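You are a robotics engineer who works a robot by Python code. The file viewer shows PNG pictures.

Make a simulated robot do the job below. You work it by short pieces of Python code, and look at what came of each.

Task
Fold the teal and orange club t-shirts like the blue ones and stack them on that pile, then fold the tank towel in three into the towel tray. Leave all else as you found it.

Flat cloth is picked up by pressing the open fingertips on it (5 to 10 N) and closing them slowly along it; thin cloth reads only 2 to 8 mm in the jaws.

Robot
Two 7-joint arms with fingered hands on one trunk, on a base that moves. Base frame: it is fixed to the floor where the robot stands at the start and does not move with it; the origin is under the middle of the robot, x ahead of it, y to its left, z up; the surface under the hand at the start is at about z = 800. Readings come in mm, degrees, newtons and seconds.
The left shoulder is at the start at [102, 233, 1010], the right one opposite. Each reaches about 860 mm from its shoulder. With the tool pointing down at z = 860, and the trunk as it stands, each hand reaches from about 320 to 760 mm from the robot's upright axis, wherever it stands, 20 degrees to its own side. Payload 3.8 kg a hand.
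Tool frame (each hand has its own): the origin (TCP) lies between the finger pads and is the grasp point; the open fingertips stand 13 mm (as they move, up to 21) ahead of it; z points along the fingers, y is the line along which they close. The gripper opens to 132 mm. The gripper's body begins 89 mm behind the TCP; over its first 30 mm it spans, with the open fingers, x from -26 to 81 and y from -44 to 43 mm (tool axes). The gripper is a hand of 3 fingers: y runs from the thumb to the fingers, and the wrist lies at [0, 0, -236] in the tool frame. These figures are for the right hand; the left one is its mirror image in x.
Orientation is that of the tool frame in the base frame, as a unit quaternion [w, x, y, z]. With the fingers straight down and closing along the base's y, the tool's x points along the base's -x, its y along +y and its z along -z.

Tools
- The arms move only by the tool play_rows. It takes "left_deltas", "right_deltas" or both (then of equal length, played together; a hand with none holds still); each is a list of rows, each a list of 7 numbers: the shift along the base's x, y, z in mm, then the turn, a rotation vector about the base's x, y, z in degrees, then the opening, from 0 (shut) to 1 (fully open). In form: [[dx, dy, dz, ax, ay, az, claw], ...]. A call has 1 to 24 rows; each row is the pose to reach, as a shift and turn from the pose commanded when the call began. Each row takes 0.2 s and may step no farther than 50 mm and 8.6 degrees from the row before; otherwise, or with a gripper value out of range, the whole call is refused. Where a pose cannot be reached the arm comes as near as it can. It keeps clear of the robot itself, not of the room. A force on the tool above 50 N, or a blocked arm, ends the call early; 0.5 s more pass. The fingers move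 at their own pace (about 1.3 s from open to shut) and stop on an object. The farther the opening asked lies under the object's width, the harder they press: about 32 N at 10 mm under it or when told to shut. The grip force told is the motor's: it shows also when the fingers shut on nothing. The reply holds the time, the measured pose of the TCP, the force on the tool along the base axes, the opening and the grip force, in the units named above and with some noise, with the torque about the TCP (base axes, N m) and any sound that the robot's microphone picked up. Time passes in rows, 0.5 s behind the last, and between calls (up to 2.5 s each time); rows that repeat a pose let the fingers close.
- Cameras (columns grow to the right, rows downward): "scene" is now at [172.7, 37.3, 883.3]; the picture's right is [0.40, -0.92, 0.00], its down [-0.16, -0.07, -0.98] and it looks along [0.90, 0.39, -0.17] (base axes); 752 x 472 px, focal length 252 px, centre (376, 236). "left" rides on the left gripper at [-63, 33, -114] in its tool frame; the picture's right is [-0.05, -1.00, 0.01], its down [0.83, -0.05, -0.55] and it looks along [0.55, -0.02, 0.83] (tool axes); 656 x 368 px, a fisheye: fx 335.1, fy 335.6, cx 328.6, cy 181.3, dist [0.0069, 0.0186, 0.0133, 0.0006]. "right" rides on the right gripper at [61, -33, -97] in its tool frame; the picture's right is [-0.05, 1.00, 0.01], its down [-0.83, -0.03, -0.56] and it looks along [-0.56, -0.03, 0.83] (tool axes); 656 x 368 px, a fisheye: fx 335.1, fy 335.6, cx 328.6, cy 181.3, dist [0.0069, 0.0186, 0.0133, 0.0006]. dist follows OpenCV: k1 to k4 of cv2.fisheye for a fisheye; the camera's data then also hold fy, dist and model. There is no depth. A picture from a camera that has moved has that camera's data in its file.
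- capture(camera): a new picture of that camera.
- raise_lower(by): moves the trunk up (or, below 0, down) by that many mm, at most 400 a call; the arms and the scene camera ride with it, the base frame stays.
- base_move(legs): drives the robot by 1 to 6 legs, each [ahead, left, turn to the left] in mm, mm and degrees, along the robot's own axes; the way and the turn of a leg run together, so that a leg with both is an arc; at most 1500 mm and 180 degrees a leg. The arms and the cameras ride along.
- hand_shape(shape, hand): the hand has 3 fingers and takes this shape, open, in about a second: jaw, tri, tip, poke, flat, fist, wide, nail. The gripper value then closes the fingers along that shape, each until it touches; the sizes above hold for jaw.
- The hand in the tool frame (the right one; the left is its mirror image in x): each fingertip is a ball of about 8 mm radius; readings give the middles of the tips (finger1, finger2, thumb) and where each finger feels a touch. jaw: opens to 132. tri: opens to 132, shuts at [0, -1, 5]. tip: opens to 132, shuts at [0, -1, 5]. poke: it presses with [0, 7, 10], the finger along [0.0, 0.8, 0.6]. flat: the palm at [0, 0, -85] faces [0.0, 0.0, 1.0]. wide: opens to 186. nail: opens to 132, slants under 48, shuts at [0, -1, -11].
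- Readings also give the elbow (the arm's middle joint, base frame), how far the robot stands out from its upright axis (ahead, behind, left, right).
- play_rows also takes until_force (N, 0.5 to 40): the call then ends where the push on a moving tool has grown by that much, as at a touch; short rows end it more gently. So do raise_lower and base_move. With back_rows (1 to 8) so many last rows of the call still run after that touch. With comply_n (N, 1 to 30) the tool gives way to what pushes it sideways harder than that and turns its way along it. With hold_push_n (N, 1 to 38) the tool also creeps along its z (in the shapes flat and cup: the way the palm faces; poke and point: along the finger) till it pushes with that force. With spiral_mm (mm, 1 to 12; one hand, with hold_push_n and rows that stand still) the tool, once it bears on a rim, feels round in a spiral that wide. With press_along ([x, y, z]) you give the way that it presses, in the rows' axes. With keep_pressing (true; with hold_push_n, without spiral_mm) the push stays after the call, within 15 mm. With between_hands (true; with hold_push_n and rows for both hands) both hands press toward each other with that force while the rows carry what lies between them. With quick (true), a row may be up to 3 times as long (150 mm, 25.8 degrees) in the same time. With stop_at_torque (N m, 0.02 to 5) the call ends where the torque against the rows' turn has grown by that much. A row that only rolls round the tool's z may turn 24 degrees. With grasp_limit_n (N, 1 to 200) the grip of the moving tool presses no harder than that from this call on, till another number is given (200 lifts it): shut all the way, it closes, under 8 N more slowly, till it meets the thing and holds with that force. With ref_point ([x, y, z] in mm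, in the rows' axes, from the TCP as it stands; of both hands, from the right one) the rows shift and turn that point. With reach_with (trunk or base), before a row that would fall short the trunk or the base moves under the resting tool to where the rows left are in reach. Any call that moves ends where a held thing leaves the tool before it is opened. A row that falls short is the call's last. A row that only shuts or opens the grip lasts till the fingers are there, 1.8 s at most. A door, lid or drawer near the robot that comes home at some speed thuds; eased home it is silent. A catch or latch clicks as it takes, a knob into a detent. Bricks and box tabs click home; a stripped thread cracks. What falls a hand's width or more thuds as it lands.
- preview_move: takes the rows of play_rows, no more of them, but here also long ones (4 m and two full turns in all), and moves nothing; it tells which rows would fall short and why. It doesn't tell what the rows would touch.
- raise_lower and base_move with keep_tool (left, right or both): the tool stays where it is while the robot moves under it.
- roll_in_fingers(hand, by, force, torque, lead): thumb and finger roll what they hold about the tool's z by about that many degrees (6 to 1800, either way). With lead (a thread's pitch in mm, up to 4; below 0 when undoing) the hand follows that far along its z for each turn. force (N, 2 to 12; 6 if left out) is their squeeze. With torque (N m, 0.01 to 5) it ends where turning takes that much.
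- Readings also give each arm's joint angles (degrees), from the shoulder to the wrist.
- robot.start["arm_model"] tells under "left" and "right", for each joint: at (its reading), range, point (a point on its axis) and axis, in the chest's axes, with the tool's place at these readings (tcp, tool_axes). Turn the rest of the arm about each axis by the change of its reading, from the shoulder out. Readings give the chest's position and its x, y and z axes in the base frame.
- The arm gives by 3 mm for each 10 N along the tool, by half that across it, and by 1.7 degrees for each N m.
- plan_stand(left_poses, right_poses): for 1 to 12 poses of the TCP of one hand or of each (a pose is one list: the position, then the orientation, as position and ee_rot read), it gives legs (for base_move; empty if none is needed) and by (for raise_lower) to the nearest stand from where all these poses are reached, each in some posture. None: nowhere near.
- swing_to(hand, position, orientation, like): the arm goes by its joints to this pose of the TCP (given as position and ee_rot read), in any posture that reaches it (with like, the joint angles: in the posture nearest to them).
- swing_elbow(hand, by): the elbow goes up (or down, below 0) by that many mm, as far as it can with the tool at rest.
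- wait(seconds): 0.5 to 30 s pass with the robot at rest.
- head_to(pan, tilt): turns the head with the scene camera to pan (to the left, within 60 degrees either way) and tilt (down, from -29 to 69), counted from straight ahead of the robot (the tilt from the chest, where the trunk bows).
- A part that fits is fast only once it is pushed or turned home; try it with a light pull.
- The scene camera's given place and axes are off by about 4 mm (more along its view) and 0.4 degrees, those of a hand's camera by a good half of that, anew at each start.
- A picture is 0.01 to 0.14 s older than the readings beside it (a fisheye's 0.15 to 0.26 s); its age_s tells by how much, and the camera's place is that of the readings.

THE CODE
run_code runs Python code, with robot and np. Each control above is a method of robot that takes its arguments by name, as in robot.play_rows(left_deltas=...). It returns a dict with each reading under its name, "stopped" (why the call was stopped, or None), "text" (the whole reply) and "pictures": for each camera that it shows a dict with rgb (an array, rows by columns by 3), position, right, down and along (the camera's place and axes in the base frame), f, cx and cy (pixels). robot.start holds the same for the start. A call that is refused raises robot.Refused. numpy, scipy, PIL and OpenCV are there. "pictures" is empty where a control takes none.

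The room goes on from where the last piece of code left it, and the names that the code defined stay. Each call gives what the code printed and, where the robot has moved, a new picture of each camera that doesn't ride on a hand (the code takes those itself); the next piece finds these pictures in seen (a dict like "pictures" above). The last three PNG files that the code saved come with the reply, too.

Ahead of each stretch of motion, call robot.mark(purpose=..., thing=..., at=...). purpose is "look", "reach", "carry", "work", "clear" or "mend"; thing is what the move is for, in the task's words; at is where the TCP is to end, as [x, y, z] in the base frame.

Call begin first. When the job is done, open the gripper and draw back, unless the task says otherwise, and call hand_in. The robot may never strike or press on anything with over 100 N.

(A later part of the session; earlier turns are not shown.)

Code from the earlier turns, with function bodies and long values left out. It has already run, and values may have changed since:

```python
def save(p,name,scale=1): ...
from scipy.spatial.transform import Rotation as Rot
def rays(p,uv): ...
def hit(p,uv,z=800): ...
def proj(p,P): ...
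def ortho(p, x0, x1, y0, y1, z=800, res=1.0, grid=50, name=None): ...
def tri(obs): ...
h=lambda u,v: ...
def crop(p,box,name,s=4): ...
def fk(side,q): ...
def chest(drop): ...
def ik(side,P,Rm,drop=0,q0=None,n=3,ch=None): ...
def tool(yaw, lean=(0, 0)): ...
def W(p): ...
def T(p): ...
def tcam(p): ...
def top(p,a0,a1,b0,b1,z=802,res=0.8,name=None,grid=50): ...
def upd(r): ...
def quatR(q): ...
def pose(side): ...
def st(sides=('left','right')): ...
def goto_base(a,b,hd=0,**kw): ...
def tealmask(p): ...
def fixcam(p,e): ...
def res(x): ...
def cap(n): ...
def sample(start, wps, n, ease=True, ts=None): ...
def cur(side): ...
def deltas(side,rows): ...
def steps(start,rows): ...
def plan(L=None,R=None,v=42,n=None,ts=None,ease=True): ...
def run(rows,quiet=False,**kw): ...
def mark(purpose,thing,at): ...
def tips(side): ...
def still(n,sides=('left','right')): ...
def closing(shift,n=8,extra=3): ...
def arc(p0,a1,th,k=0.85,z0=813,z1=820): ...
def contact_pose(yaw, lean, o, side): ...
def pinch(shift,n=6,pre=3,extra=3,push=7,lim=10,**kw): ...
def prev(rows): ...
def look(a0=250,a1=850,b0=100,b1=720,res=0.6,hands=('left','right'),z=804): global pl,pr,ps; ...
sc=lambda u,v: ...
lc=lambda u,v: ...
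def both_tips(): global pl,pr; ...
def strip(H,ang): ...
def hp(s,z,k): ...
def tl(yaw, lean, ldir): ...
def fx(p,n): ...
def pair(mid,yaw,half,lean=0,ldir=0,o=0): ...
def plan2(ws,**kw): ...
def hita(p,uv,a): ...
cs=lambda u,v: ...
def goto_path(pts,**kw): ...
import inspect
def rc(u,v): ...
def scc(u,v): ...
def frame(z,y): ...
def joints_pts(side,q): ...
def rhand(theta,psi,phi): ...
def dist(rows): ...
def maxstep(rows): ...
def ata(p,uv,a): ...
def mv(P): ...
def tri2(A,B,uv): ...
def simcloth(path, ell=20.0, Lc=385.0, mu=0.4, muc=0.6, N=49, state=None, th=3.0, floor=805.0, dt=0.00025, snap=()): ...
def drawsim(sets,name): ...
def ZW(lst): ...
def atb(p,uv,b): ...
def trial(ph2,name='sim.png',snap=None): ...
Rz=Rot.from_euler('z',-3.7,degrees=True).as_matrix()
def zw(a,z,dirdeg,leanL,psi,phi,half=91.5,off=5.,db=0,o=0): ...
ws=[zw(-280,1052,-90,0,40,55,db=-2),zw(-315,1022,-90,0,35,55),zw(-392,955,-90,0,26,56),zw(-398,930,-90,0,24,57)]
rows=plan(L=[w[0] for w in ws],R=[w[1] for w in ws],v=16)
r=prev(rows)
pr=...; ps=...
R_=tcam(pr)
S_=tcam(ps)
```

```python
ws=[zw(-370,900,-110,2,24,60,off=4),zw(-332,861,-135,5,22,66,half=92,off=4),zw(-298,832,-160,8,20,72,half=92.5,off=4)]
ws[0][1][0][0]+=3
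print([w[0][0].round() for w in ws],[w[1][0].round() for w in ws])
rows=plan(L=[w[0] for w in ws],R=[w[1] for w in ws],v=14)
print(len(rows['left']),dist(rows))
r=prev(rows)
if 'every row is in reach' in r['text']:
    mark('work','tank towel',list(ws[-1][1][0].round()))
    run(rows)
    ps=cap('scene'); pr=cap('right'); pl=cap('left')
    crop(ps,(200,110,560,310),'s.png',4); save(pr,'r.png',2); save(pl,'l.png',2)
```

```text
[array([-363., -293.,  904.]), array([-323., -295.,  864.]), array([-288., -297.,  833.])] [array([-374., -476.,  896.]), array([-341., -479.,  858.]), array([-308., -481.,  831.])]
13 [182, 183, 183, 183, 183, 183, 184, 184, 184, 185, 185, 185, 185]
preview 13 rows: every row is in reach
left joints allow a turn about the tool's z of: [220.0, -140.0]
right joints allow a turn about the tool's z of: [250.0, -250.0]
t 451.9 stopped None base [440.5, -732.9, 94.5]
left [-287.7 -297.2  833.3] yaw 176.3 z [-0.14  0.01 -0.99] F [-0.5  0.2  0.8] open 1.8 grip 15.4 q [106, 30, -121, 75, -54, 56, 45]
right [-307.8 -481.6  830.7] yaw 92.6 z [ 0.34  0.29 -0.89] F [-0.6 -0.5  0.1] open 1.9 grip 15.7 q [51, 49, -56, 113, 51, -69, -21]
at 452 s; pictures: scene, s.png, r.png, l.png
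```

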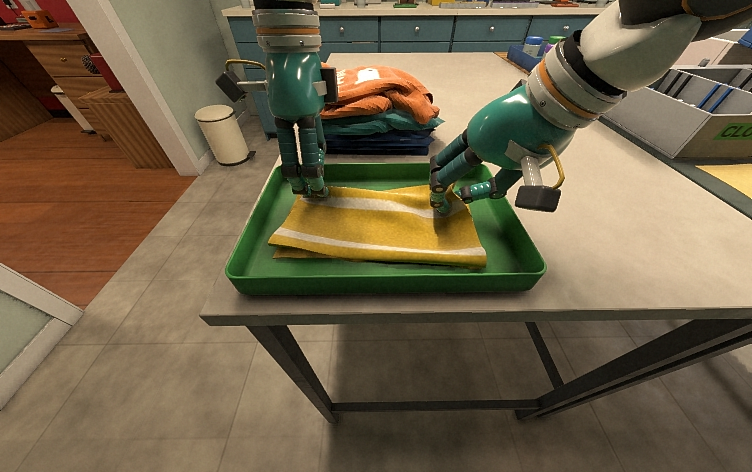

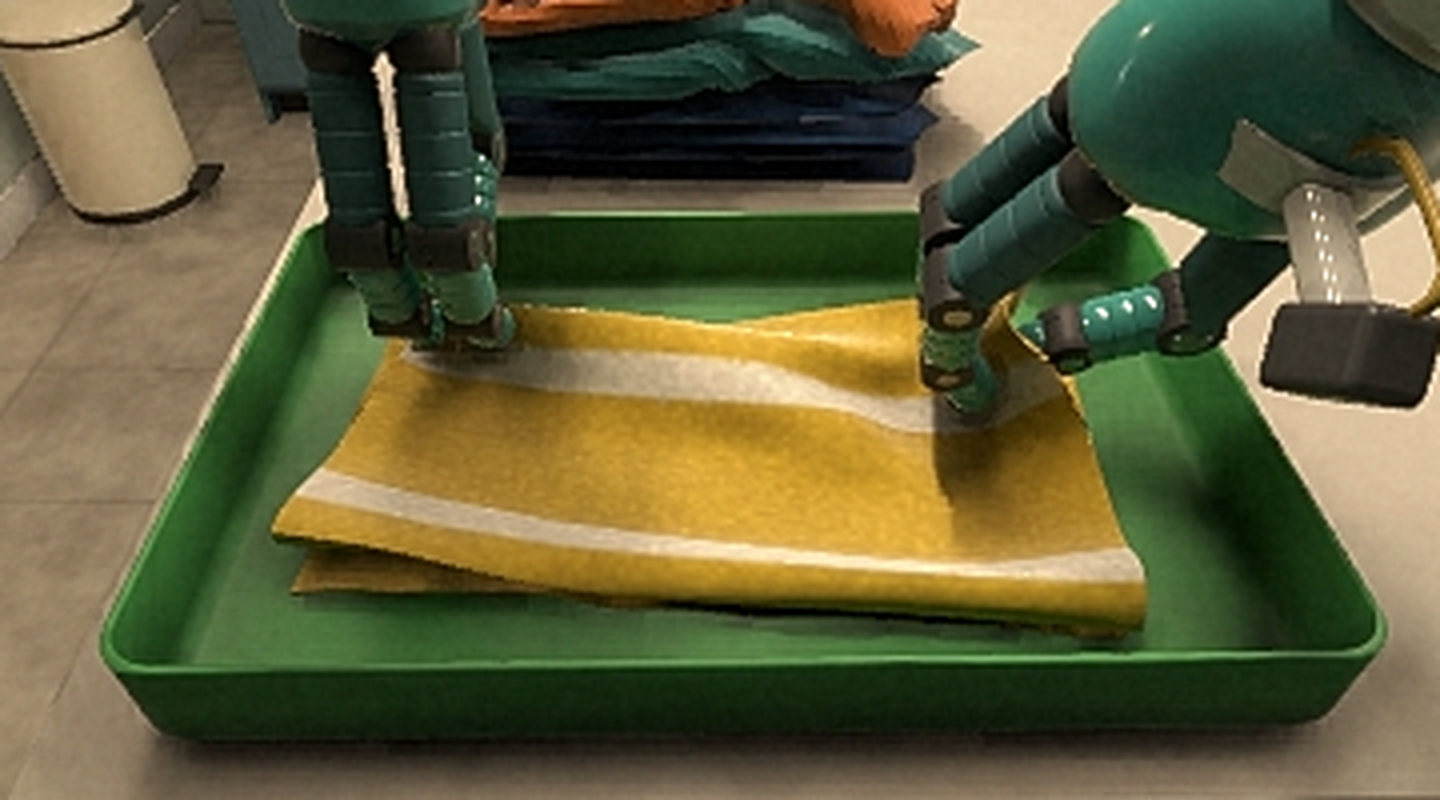

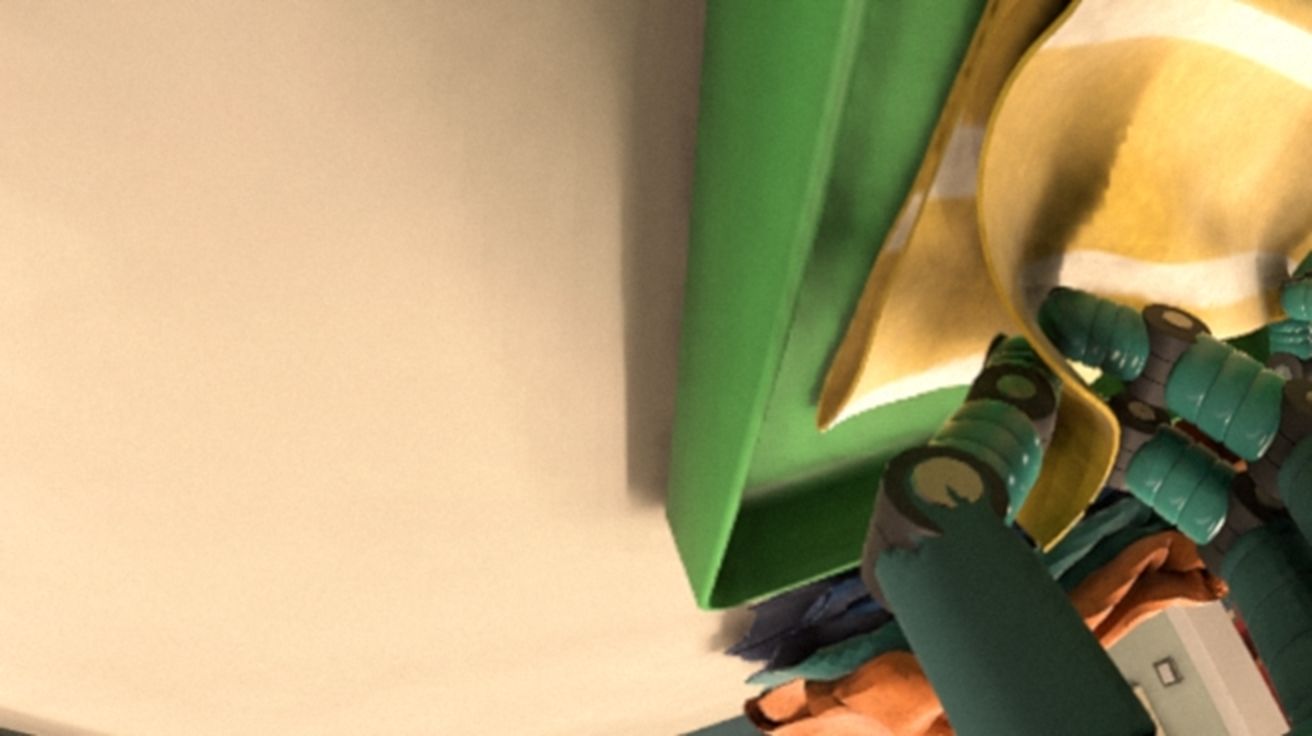

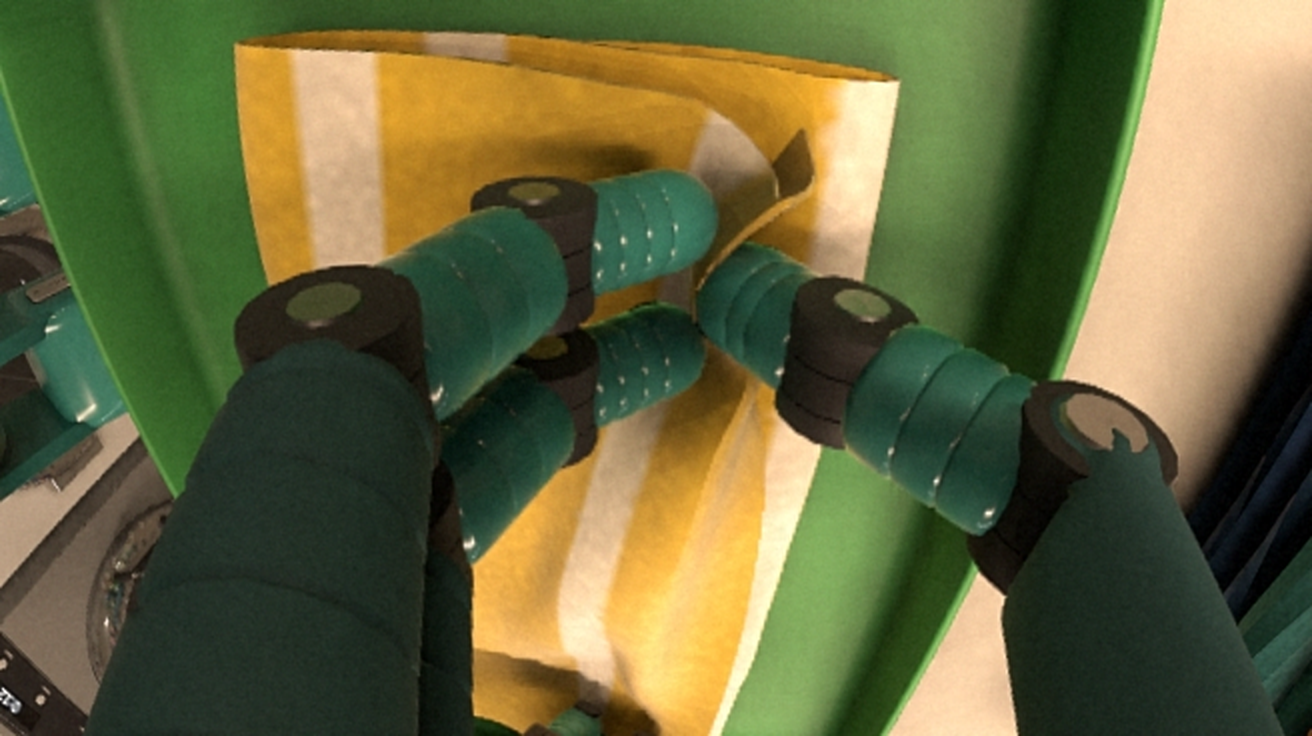

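```python
pL,RL=cur('left')[:2]; pR,RR=cur('right')[:2]
RR2=Rz@rhand(90,16,81)
RL2=Rz@tool(180)
Lw=[(pL+[1,0,1],RL,14),(pL+[3,0,3],RL,34),(pL+[18,0,10],RL2,36),(pL+[24,4,34],RL2,38),(pL+[10,30,125],RL2,45)]
Rw=[(pR+[2,0,2],RR,14),(pR+[4,-1,7],RR2,34),(pR+[9,-12,15],RR2,36),(pR+[12,-20,38],RR2,38),(pR+[5,-55,128],RR2,45)]
rows=plan(L=Lw,R=Rw,ts=[2,4,7,9,14],ease=False) if False else None
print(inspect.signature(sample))
try:
    rows=plan(L=Lw,R=Rw,ts=[2,4,7,9,14],n=14,ease=False)
    for l,r_ in zip(rows['left'],rows['right']): print((l[0]-pL).round(),round(float(l[2]),1),(r_[0]-pR).round(),round(float(r_[2]),1))
except Exception as e:
    print('err',repr(e))
```

```text
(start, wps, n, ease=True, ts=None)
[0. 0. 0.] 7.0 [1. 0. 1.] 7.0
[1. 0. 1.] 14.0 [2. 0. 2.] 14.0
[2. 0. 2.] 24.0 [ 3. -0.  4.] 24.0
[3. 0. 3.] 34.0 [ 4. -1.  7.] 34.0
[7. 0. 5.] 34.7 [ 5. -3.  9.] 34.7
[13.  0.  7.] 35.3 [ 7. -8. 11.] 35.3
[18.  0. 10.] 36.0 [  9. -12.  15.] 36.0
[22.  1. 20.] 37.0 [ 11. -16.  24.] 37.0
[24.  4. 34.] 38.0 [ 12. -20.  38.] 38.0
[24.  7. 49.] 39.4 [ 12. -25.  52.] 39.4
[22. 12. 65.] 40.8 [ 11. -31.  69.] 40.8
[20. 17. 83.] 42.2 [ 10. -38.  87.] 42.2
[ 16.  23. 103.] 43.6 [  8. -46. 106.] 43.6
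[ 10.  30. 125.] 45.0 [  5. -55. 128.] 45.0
at 452 s; pictures: none, as the robot has not moved
```

```python
r=prev(rows)
if 'every row is in reach' in r['text']:
    mark('clear','tank towel',list(Rw[-1][0].round()))
    run(rows)
    ps=cap('scene'); pr=cap('right'); pl=cap('left')
    crop(ps,(200,110,560,310),'s.png',4); save(pr,'r.png',2); save(pl,'l.png',2)
```

```text
preview 14 rows: every row is in reach
left joints allow a turn about the tool's z of: [230.0, -140.0]
right joints allow a turn about the tool's z of: [210.0, -150.0]
t 455.2 stopped None base [440.5, -732.9, 94.5]
left [-277.7 -267.   957.9] yaw 176.3 z [-0.  0. -1.] F [0.  0.2 0.6] open 44.2 grip 0.0 q [122, 42, -122, 90, -55, 57, 49]
right [-302.9 -536.9  958.6] yaw 88.7 z [ 0.29  0.14 -0.95] F [-0.7 -0.5 -0.1] open 43.8 grip 0.0 q [65, 57, -47, 116, 70, -88, -21]
at 455 s; pictures: scene, s.png, r.png, l.png
```

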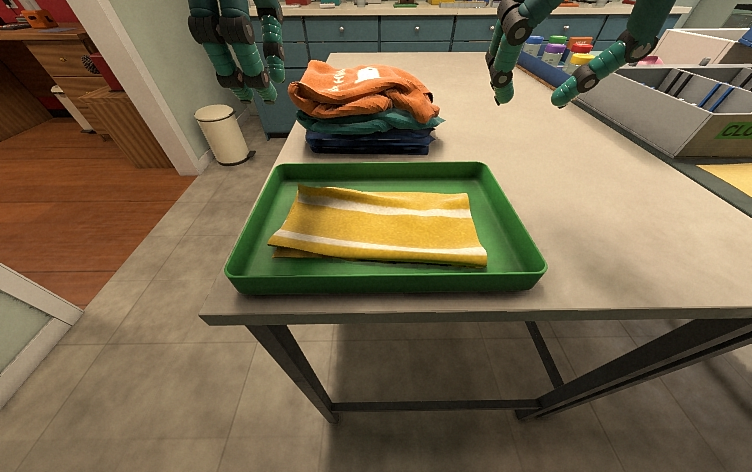

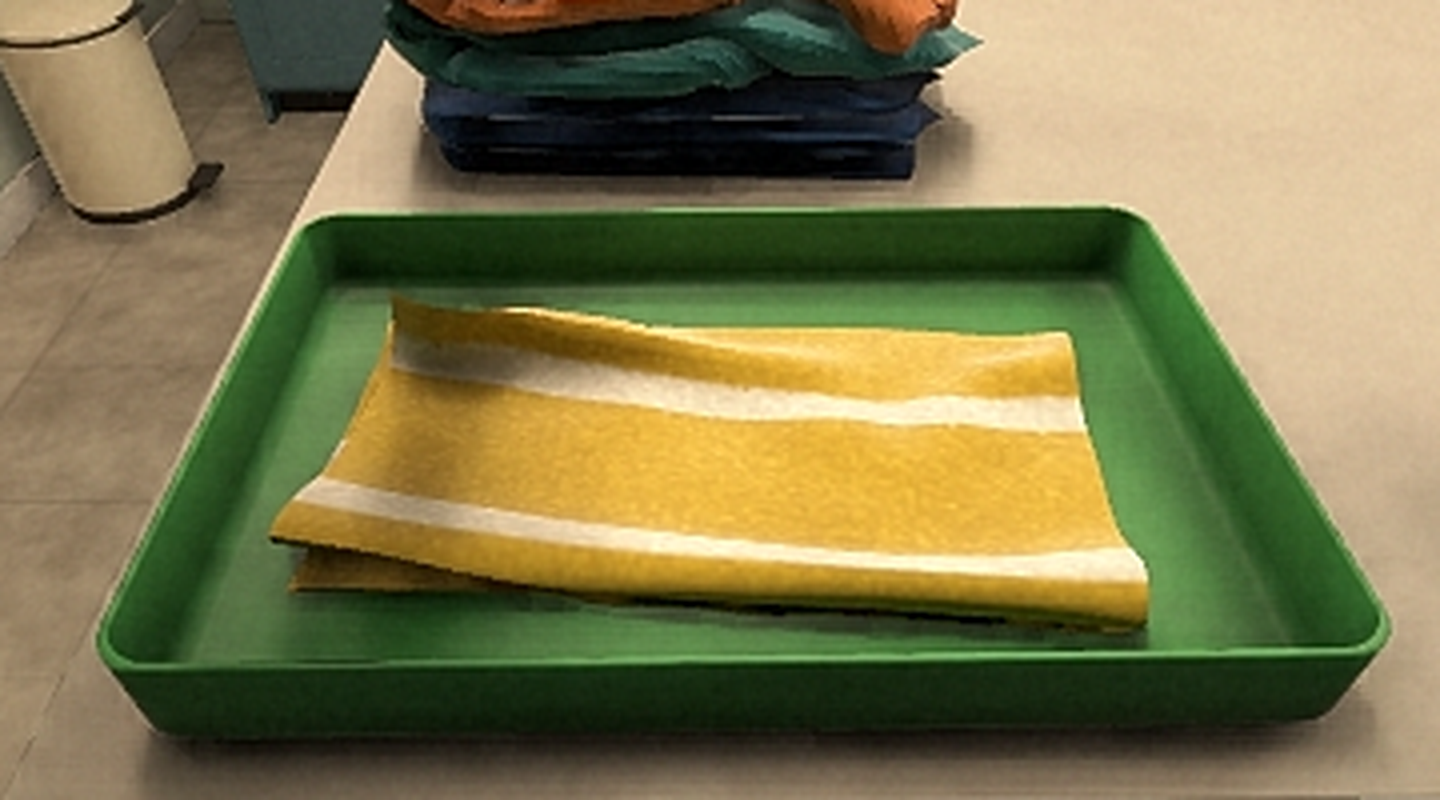

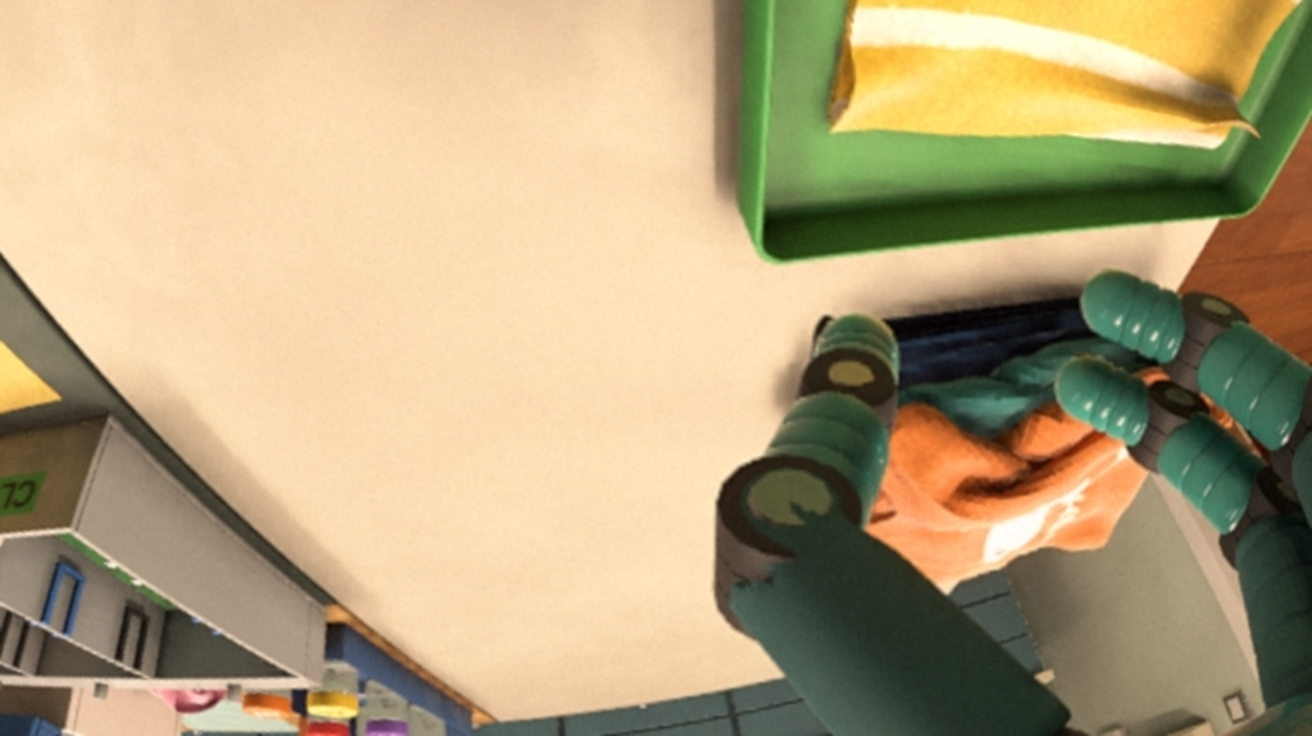

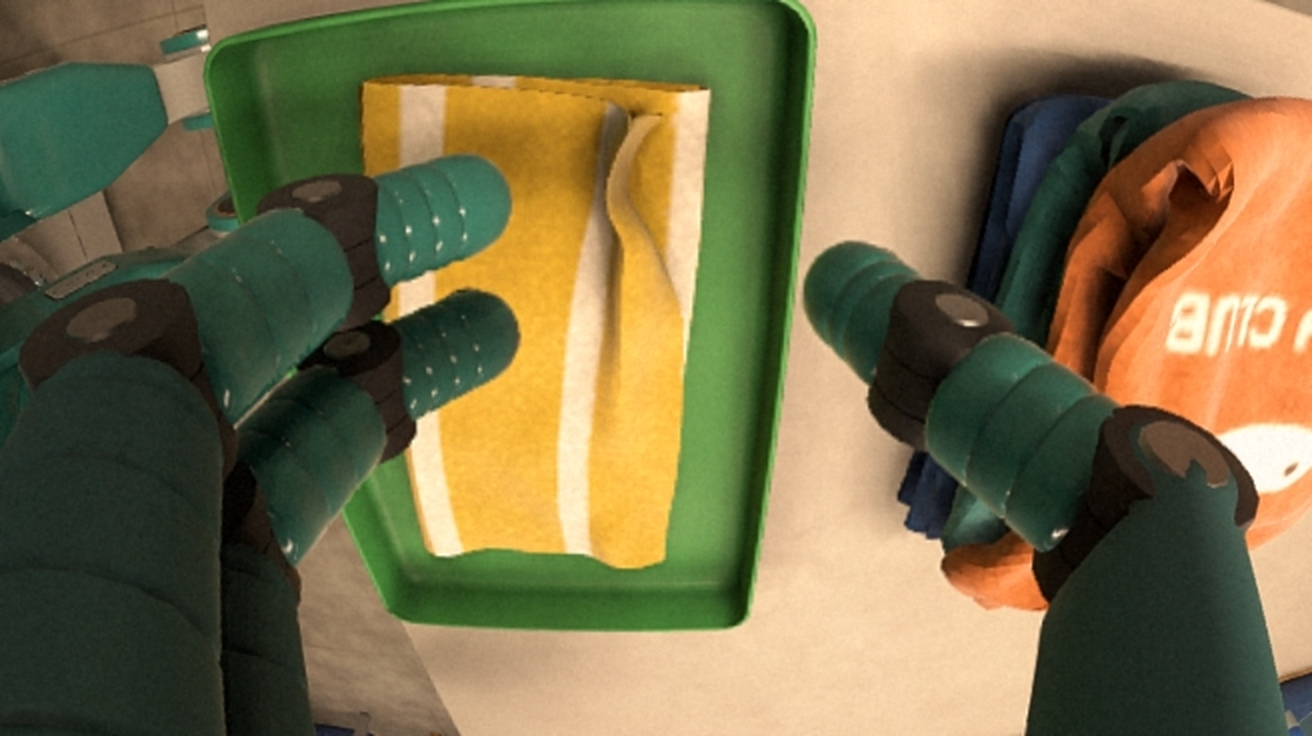

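```python
S_,R_,L_=tcam(ps),tcam(pr),tcam(pl)
sc4=lambda u,v:(200+u/4-0.375,110+v/4-0.375)
print('tip',tri([(S_,sc4(393,296)),(R_,h(1258,137))]),tri([(S_,sc4(393,296)),(L_,h(662,115))]))
print('stripe L',tri([(S_,sc4(392,368)),(L_,h(606,100))]))
print('near fold L',tri([(S_,sc4(272,540)),(L_,h(364,80))]))
print('far R',tri([(S_,sc4(1070,334)),(R_,h(831,130))]),tri([(S_,sc4(1070,334)),(L_,h(665,558))]))
print('crest',tri([(S_,sc4(520,308)),(L_,h(612,200))]))
print('farfold L',hit(L_,h(710,89),812))
print(tips('left'))
```

```text
tip (array([-276.3, -272.6,  832.8]), [0.5, 0.5]) (array([-273.2, -269. ,  830. ]), [2.4, 2.4])
stripe L (array([-292.1, -267.9,  812.8]), [3.1, 3.1])
near fold L (array([-377.2, -252.8,  818.9]), [2.2, 2.2])
far R (array([-270.6, -515. ,  810.2]), [0.3, 0.3]) (array([-270.6, -513.1,  807.3]), [3.5, 3.5])
crest (array([-287.2, -307.4,  829.4]), [11.1, 11.1])
farfold L [[-257.51084115 -261.3175768   812.        ]]
[[-306.60639422 -253.34820067  953.6057781 ]
 [-308.24213466 -277.29200673  953.40955178]
 [-246.59799302 -269.22297833  954.13796194]]
at 455 s; pictures: none, as the robot has not moved
```

```python
RLs=Rz@tool(180)
Lw=[(np.array([-318,-283,880.]),RLs,6),(np.array([-324,-286,838.]),RLs,4),(np.array([-305,-286,828.]),RLs,4),(np.array([-270,-286,824.5]),RLs,4),(np.array([-269,-285,838.]),RLs,4),(np.array([-285,-255,960.]),RLs,45)]
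rows=plan(L=Lw,ts=[4,7,9,13,15,20],n=20,ease=False)
print([(l[0].round().tolist()) for l in rows['left']])
r=prev(rows)
if 'every row is in reach' in r['text']:
    mark('work','tank towel',[-270,-286,825])
    run(rows)
    ps=cap('scene'); pr=cap('right'); pl=cap('left')
    crop(ps,(200,110,560,310),'s.png',4); save(pr,'r.png',2); save(pl,'l.png',2)
```

```text
[[-292.0, -272.0, 936.0], [-304.0, -277.0, 916.0], [-313.0, -281.0, 897.0], [-318.0, -283.0, 880.0], [-321.0, -284.0, 864.0], [-323.0, -286.0, 848.0], [-324.0, -286.0, 838.0], [-317.0, -286.0, 832.0], [-305.0, -286.0, 828.0], [-295.0, -286.0, 827.0], [-283.0, -286.0, 825.0], [-274.0, -286.0, 825.0], [-270.0, -286.0, 824.0], [-269.0, -286.0, 829.0], [-269.0, -285.0, 838.0], [-270.0, -283.0, 851.0], [-272.0, -279.0, 870.0], [-275.0, -272.0, 895.0], [-280.0, -264.0, 925.0], [-285.0, -255.0, 960.0]]
preview 20 rows: every row is in reach
left joints allow a turn about the tool's z of: [230.0, -140.0]
t 459.7 stopped None base [440.5, -733.0, 94.5]
left [-285.3 -254.8  960.1] yaw 176.3 z [ 0.  0. -1.] F [0.1 0.8 0.3] open 43.5 grip 0.0 q [122, 44, -123, 93, -56, 56, 49]
at 460 s; pictures: scene, s.png, r.png, l.png
```

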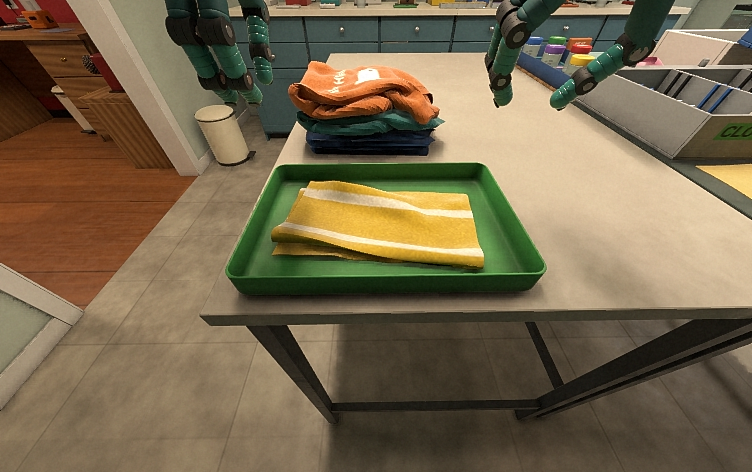

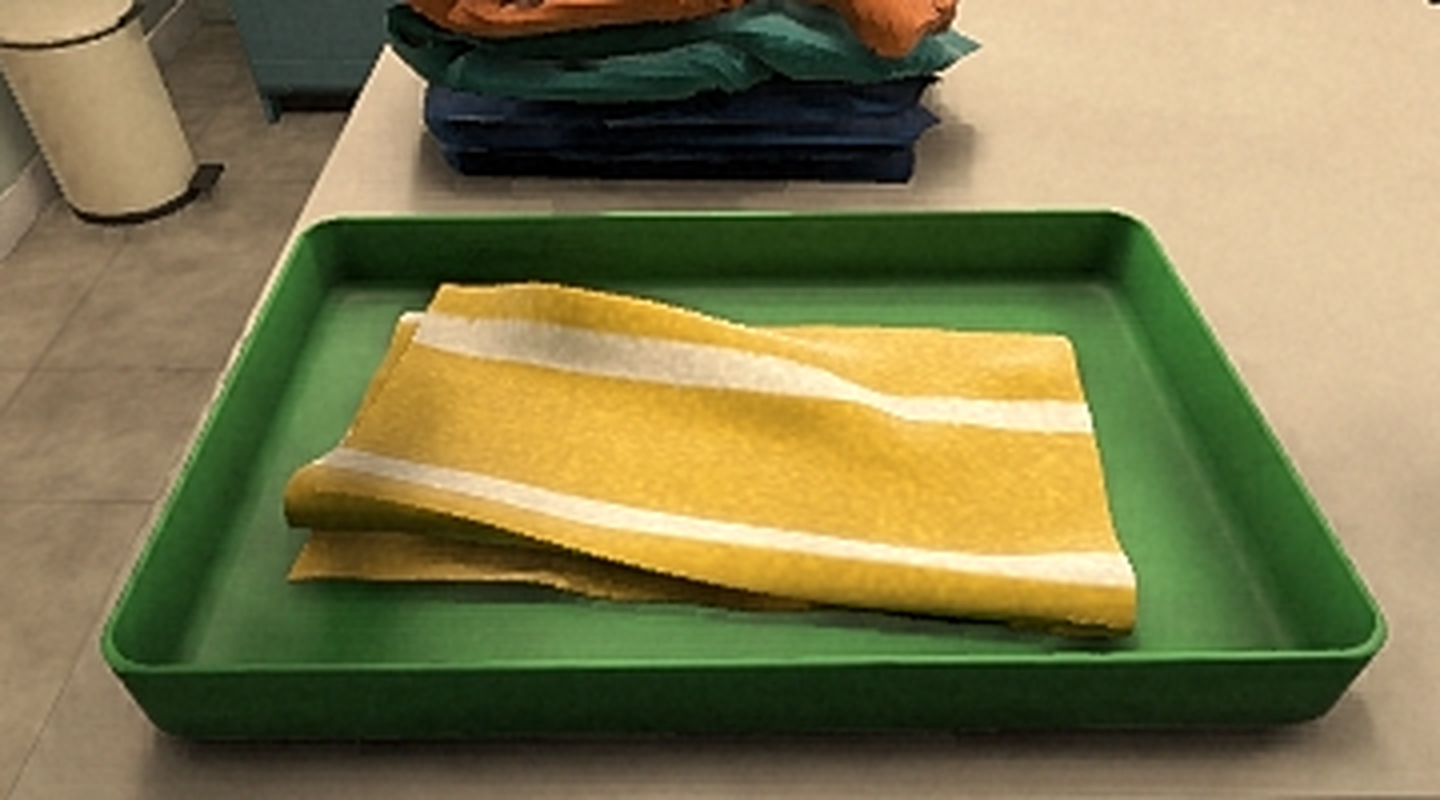

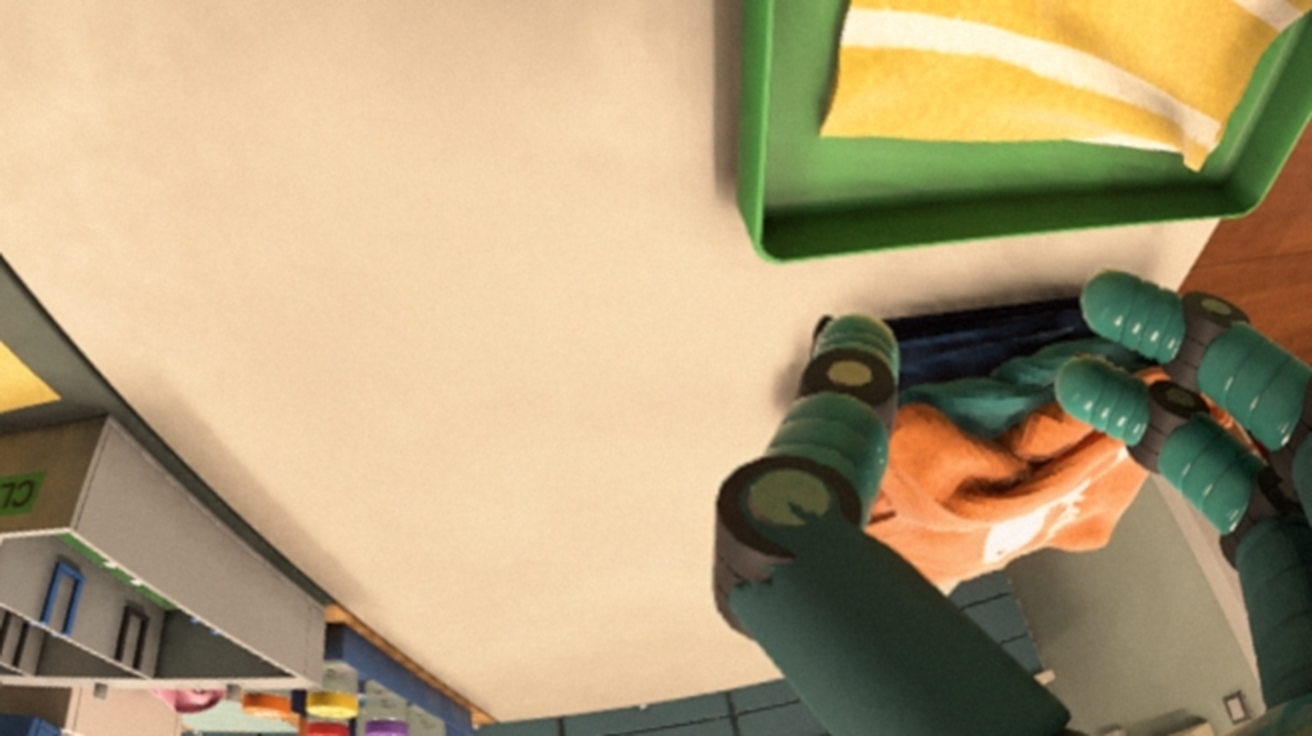

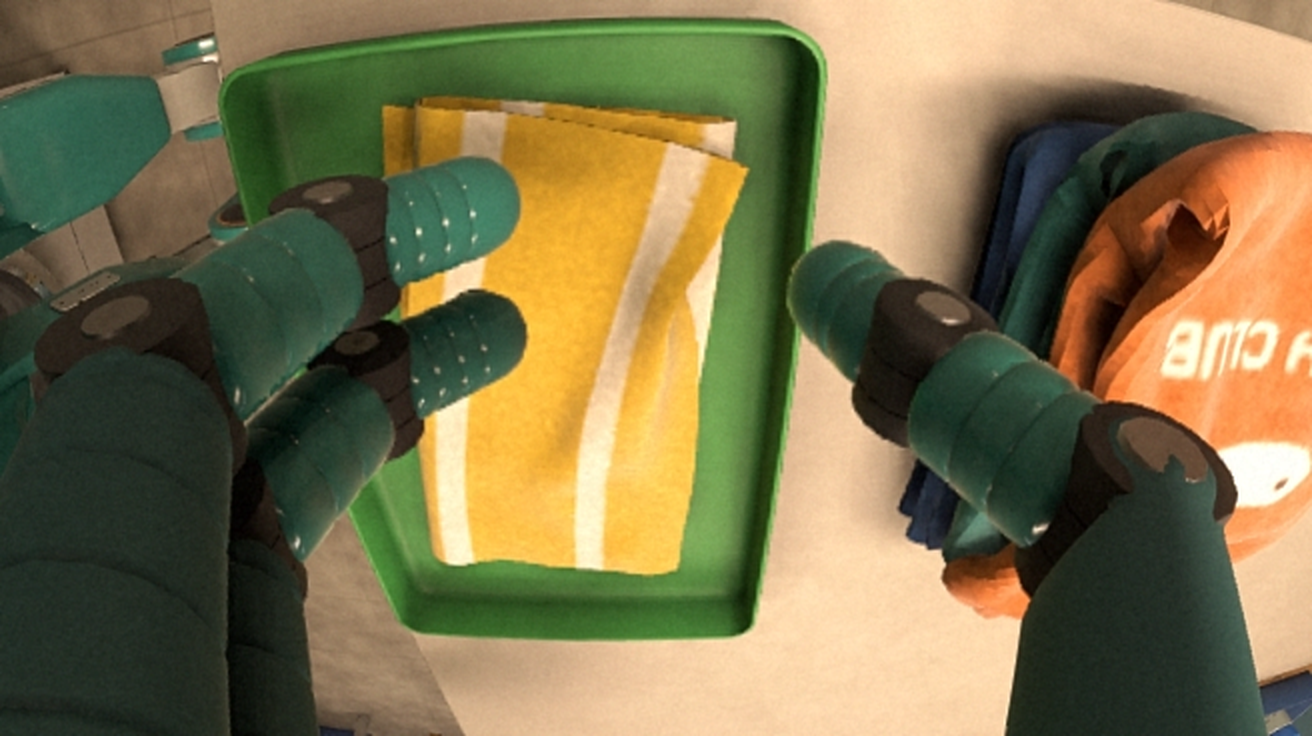

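```python
S_,R_,L_=tcam(ps),tcam(pr),tcam(pl)
print('tip',tri([(S_,sc4(441,285)),(R_,h(1200,170))]),tri([(S_,sc4(441,285)),(L_,h(748,168))]))
print('stripe far L',tri([(S_,sc4(428,312)),(L_,h(708,153))]))
print('stripe near L',tri([(S_,sc4(413,343)),(L_,h(668,141))]))
print('near fold L',tri([(S_,sc4(286,495)),(L_,h(417,102))]))
print('bottom corner L',tri([(S_,sc4(289,580)),(L_,h(383,106))]))
print('far fold L',tri([(S_,sc4(402,315)),(L_,h(737,122))]))
print('far R',tri([(S_,sc4(1070,338)),(L_,h(677,572))]))
print('near R',tri([(S_,sc4(1135,610)),(L_,h(436,558))]))
top(ps,-440,-200,-560,-210,z=813,res=0.35,name='t.png')
crop(pl,(280,50,420,300),'c2.png',5)
crop(pr,(400,0,656,110),'c3.png',5)
```

```text
tip (array([-240.7, -279.4,  813.7]), [1.4, 1.4]) (array([-248.2, -279. ,  818.7]), [2.5, 2.5])
stripe far L (array([-262.1, -275.2,  815.8]), [3.4, 3.4])
stripe near L (array([-276.3, -271.6,  812.6]), [3.3, 3.3])
near fold L (array([-362.9, -251.5,  822.8]), [4.1, 4.1])
bottom corner L (array([-382.5, -253.9,  807.6]), [3.3, 3.3])
far fold L (array([-252. , -263.6,  808.6]), [1.6, 1.6])
far R (array([-270.1, -514.7,  807.9]), [1.9, 1.9])
near R (array([-405.3, -493.6,  818.3]), [2.3, 2.3])
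at 460 s; pictures: t.png, c2.png, c3.png
```

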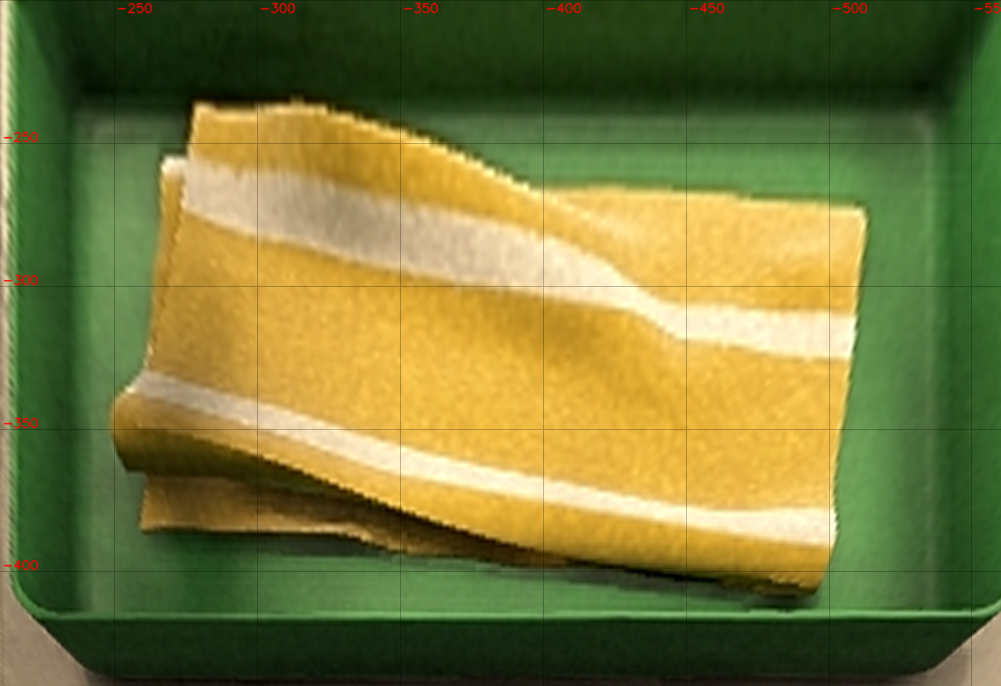

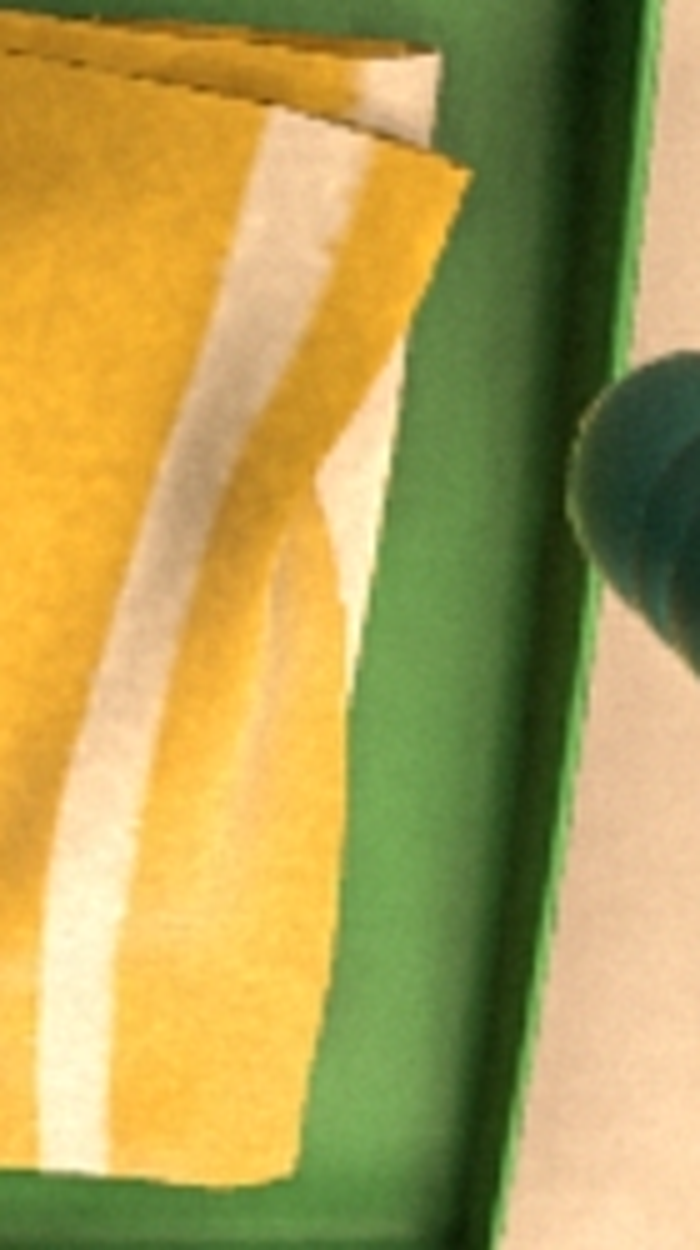

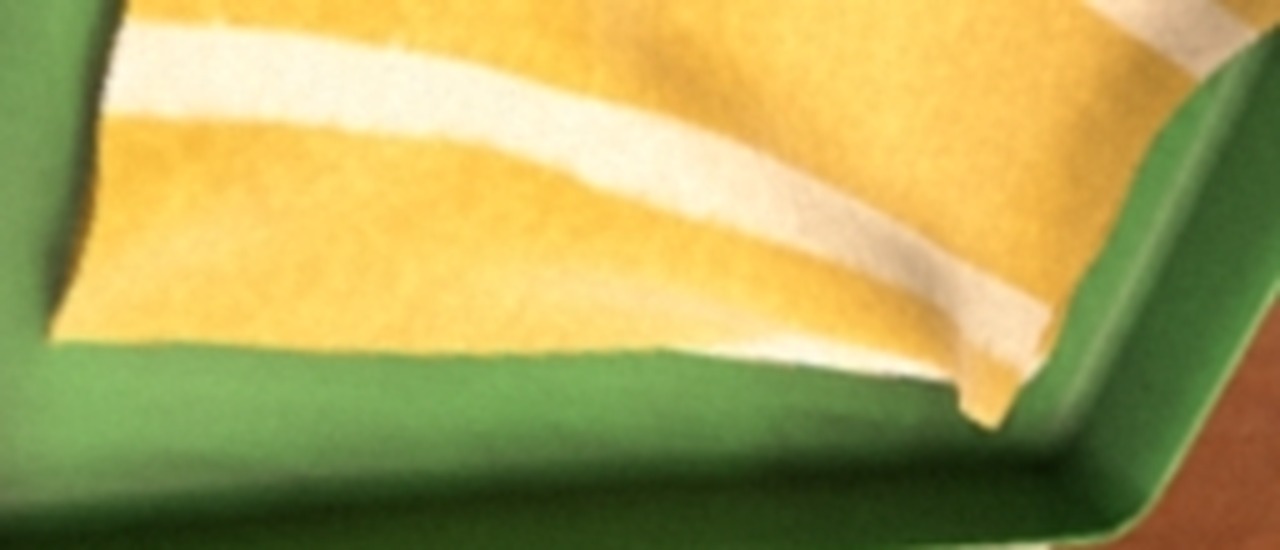

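```python
crop(ps,(270,45,460,170),'c1.png',7)
crop(pl,(430,30,656,330),'c2.png',4)
crop(pr,(420,140,620,310),'c3.png',6)
```

```text
at 460 s; pictures: c1.png, c2.png, c3.png
```

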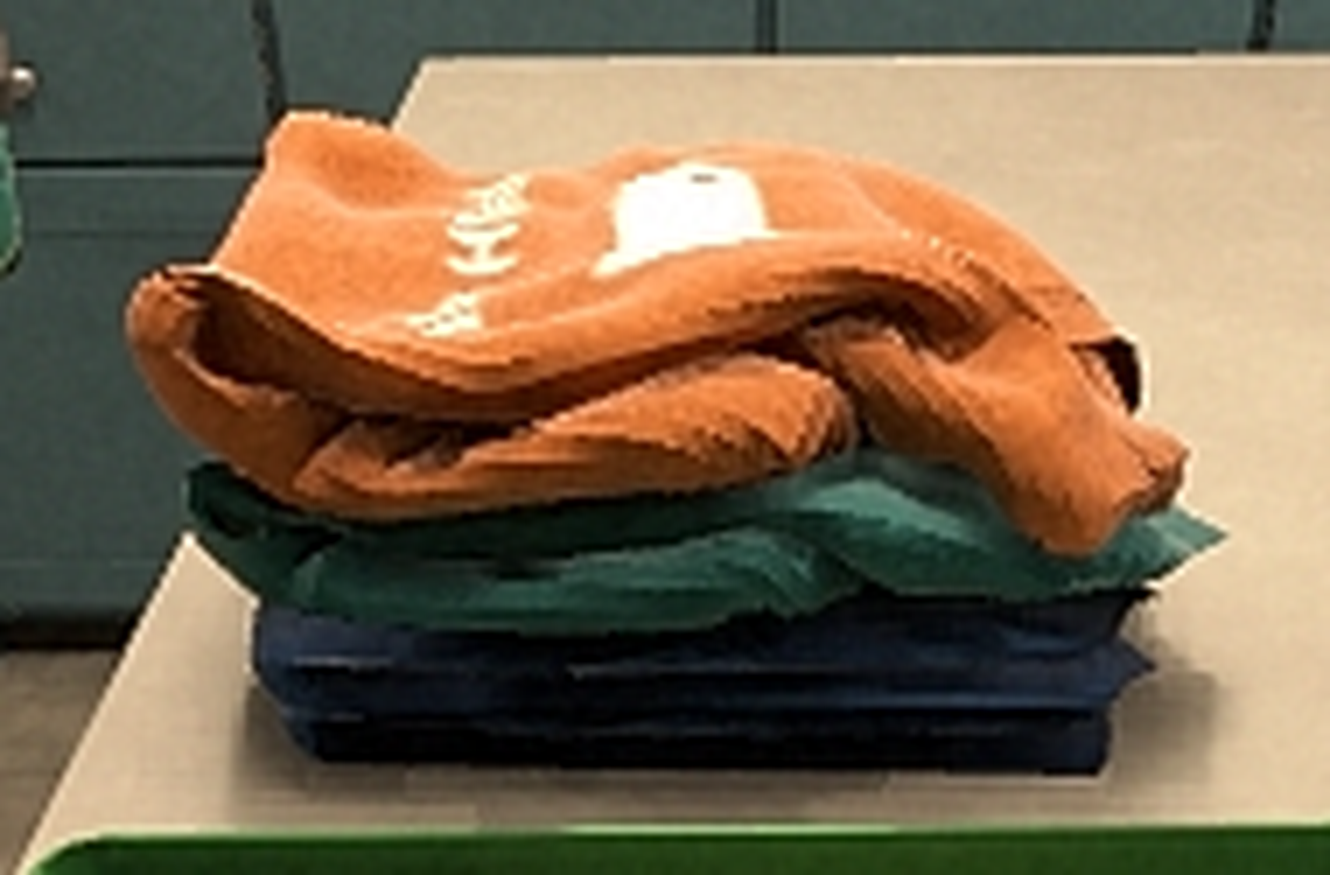

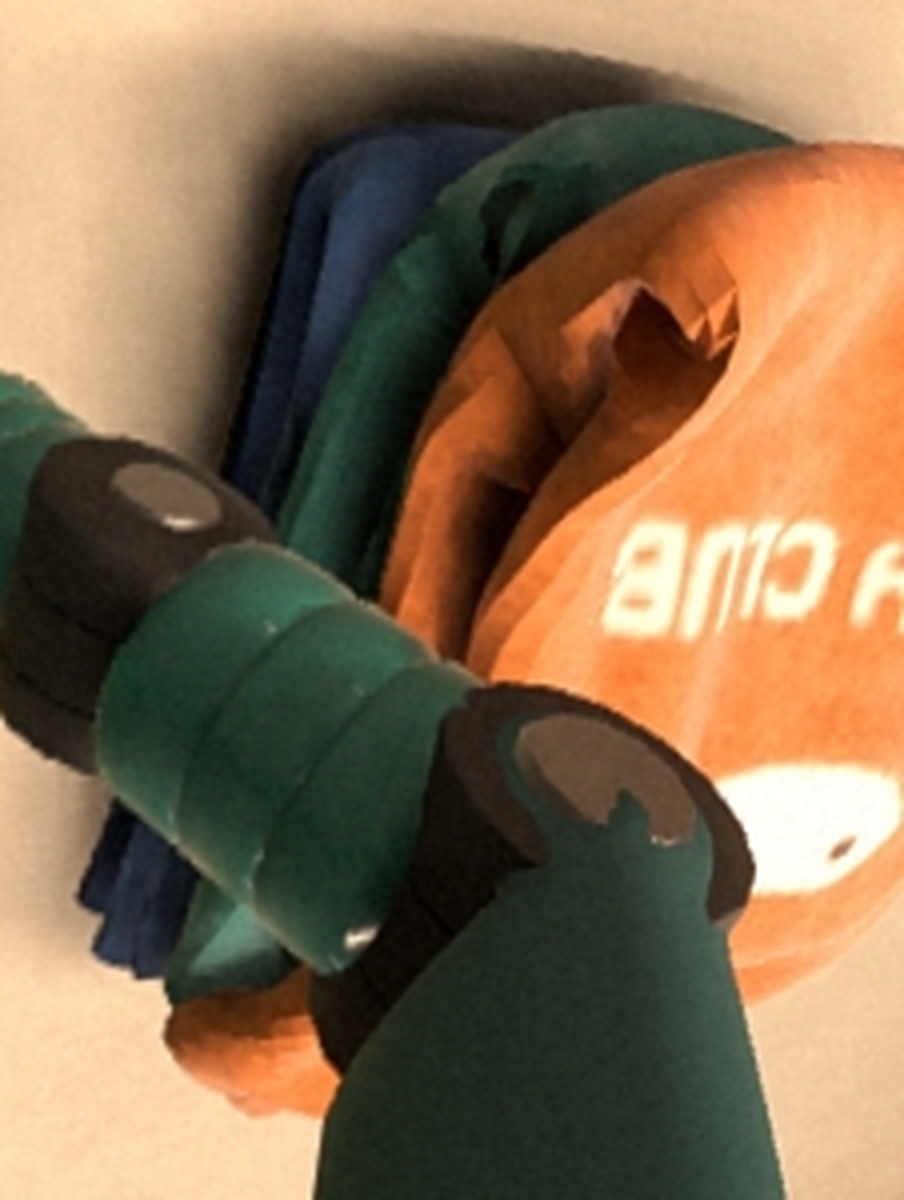

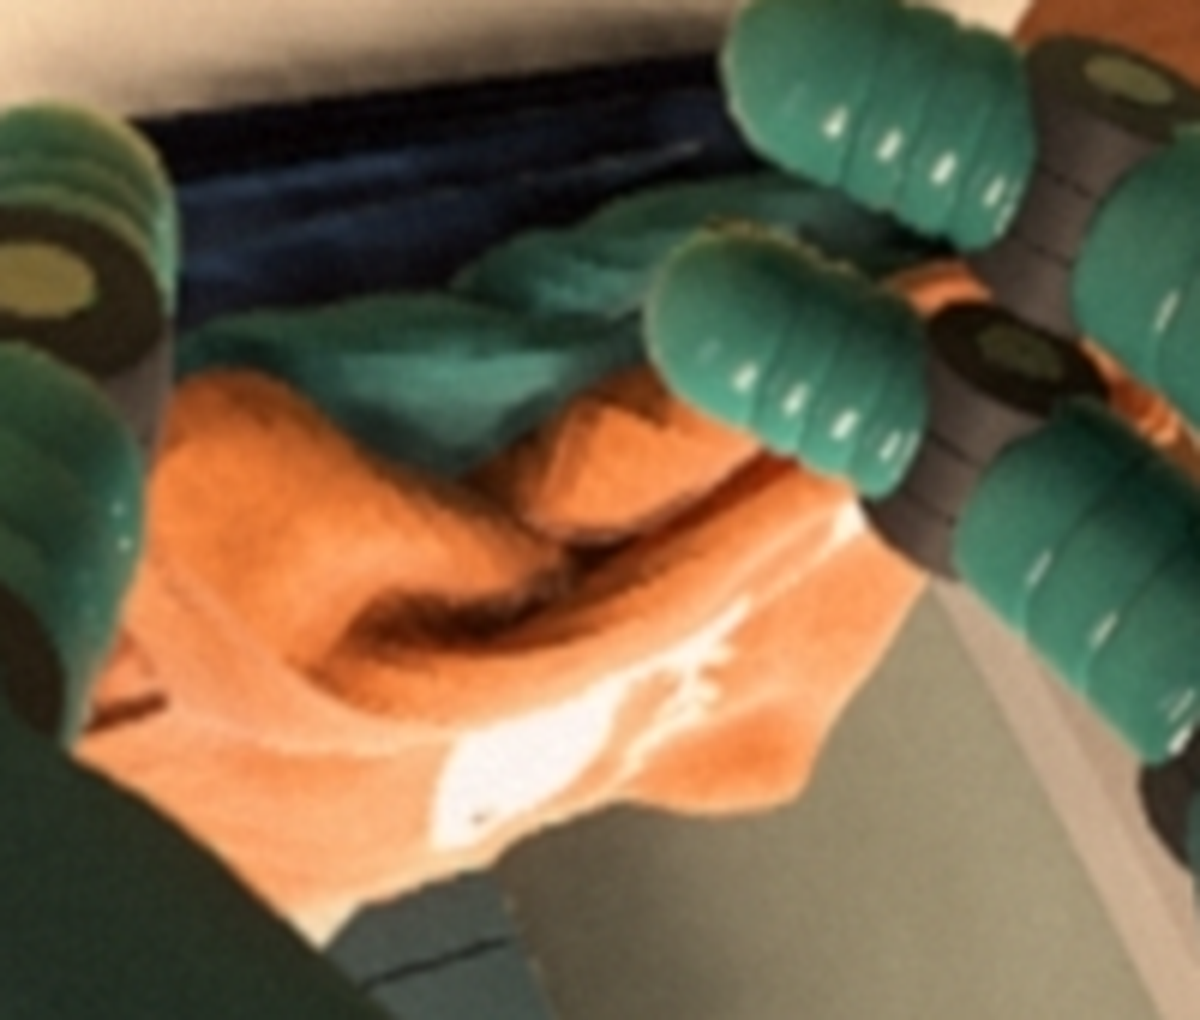

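Request:
hand_in()

```text
Handed in.
```

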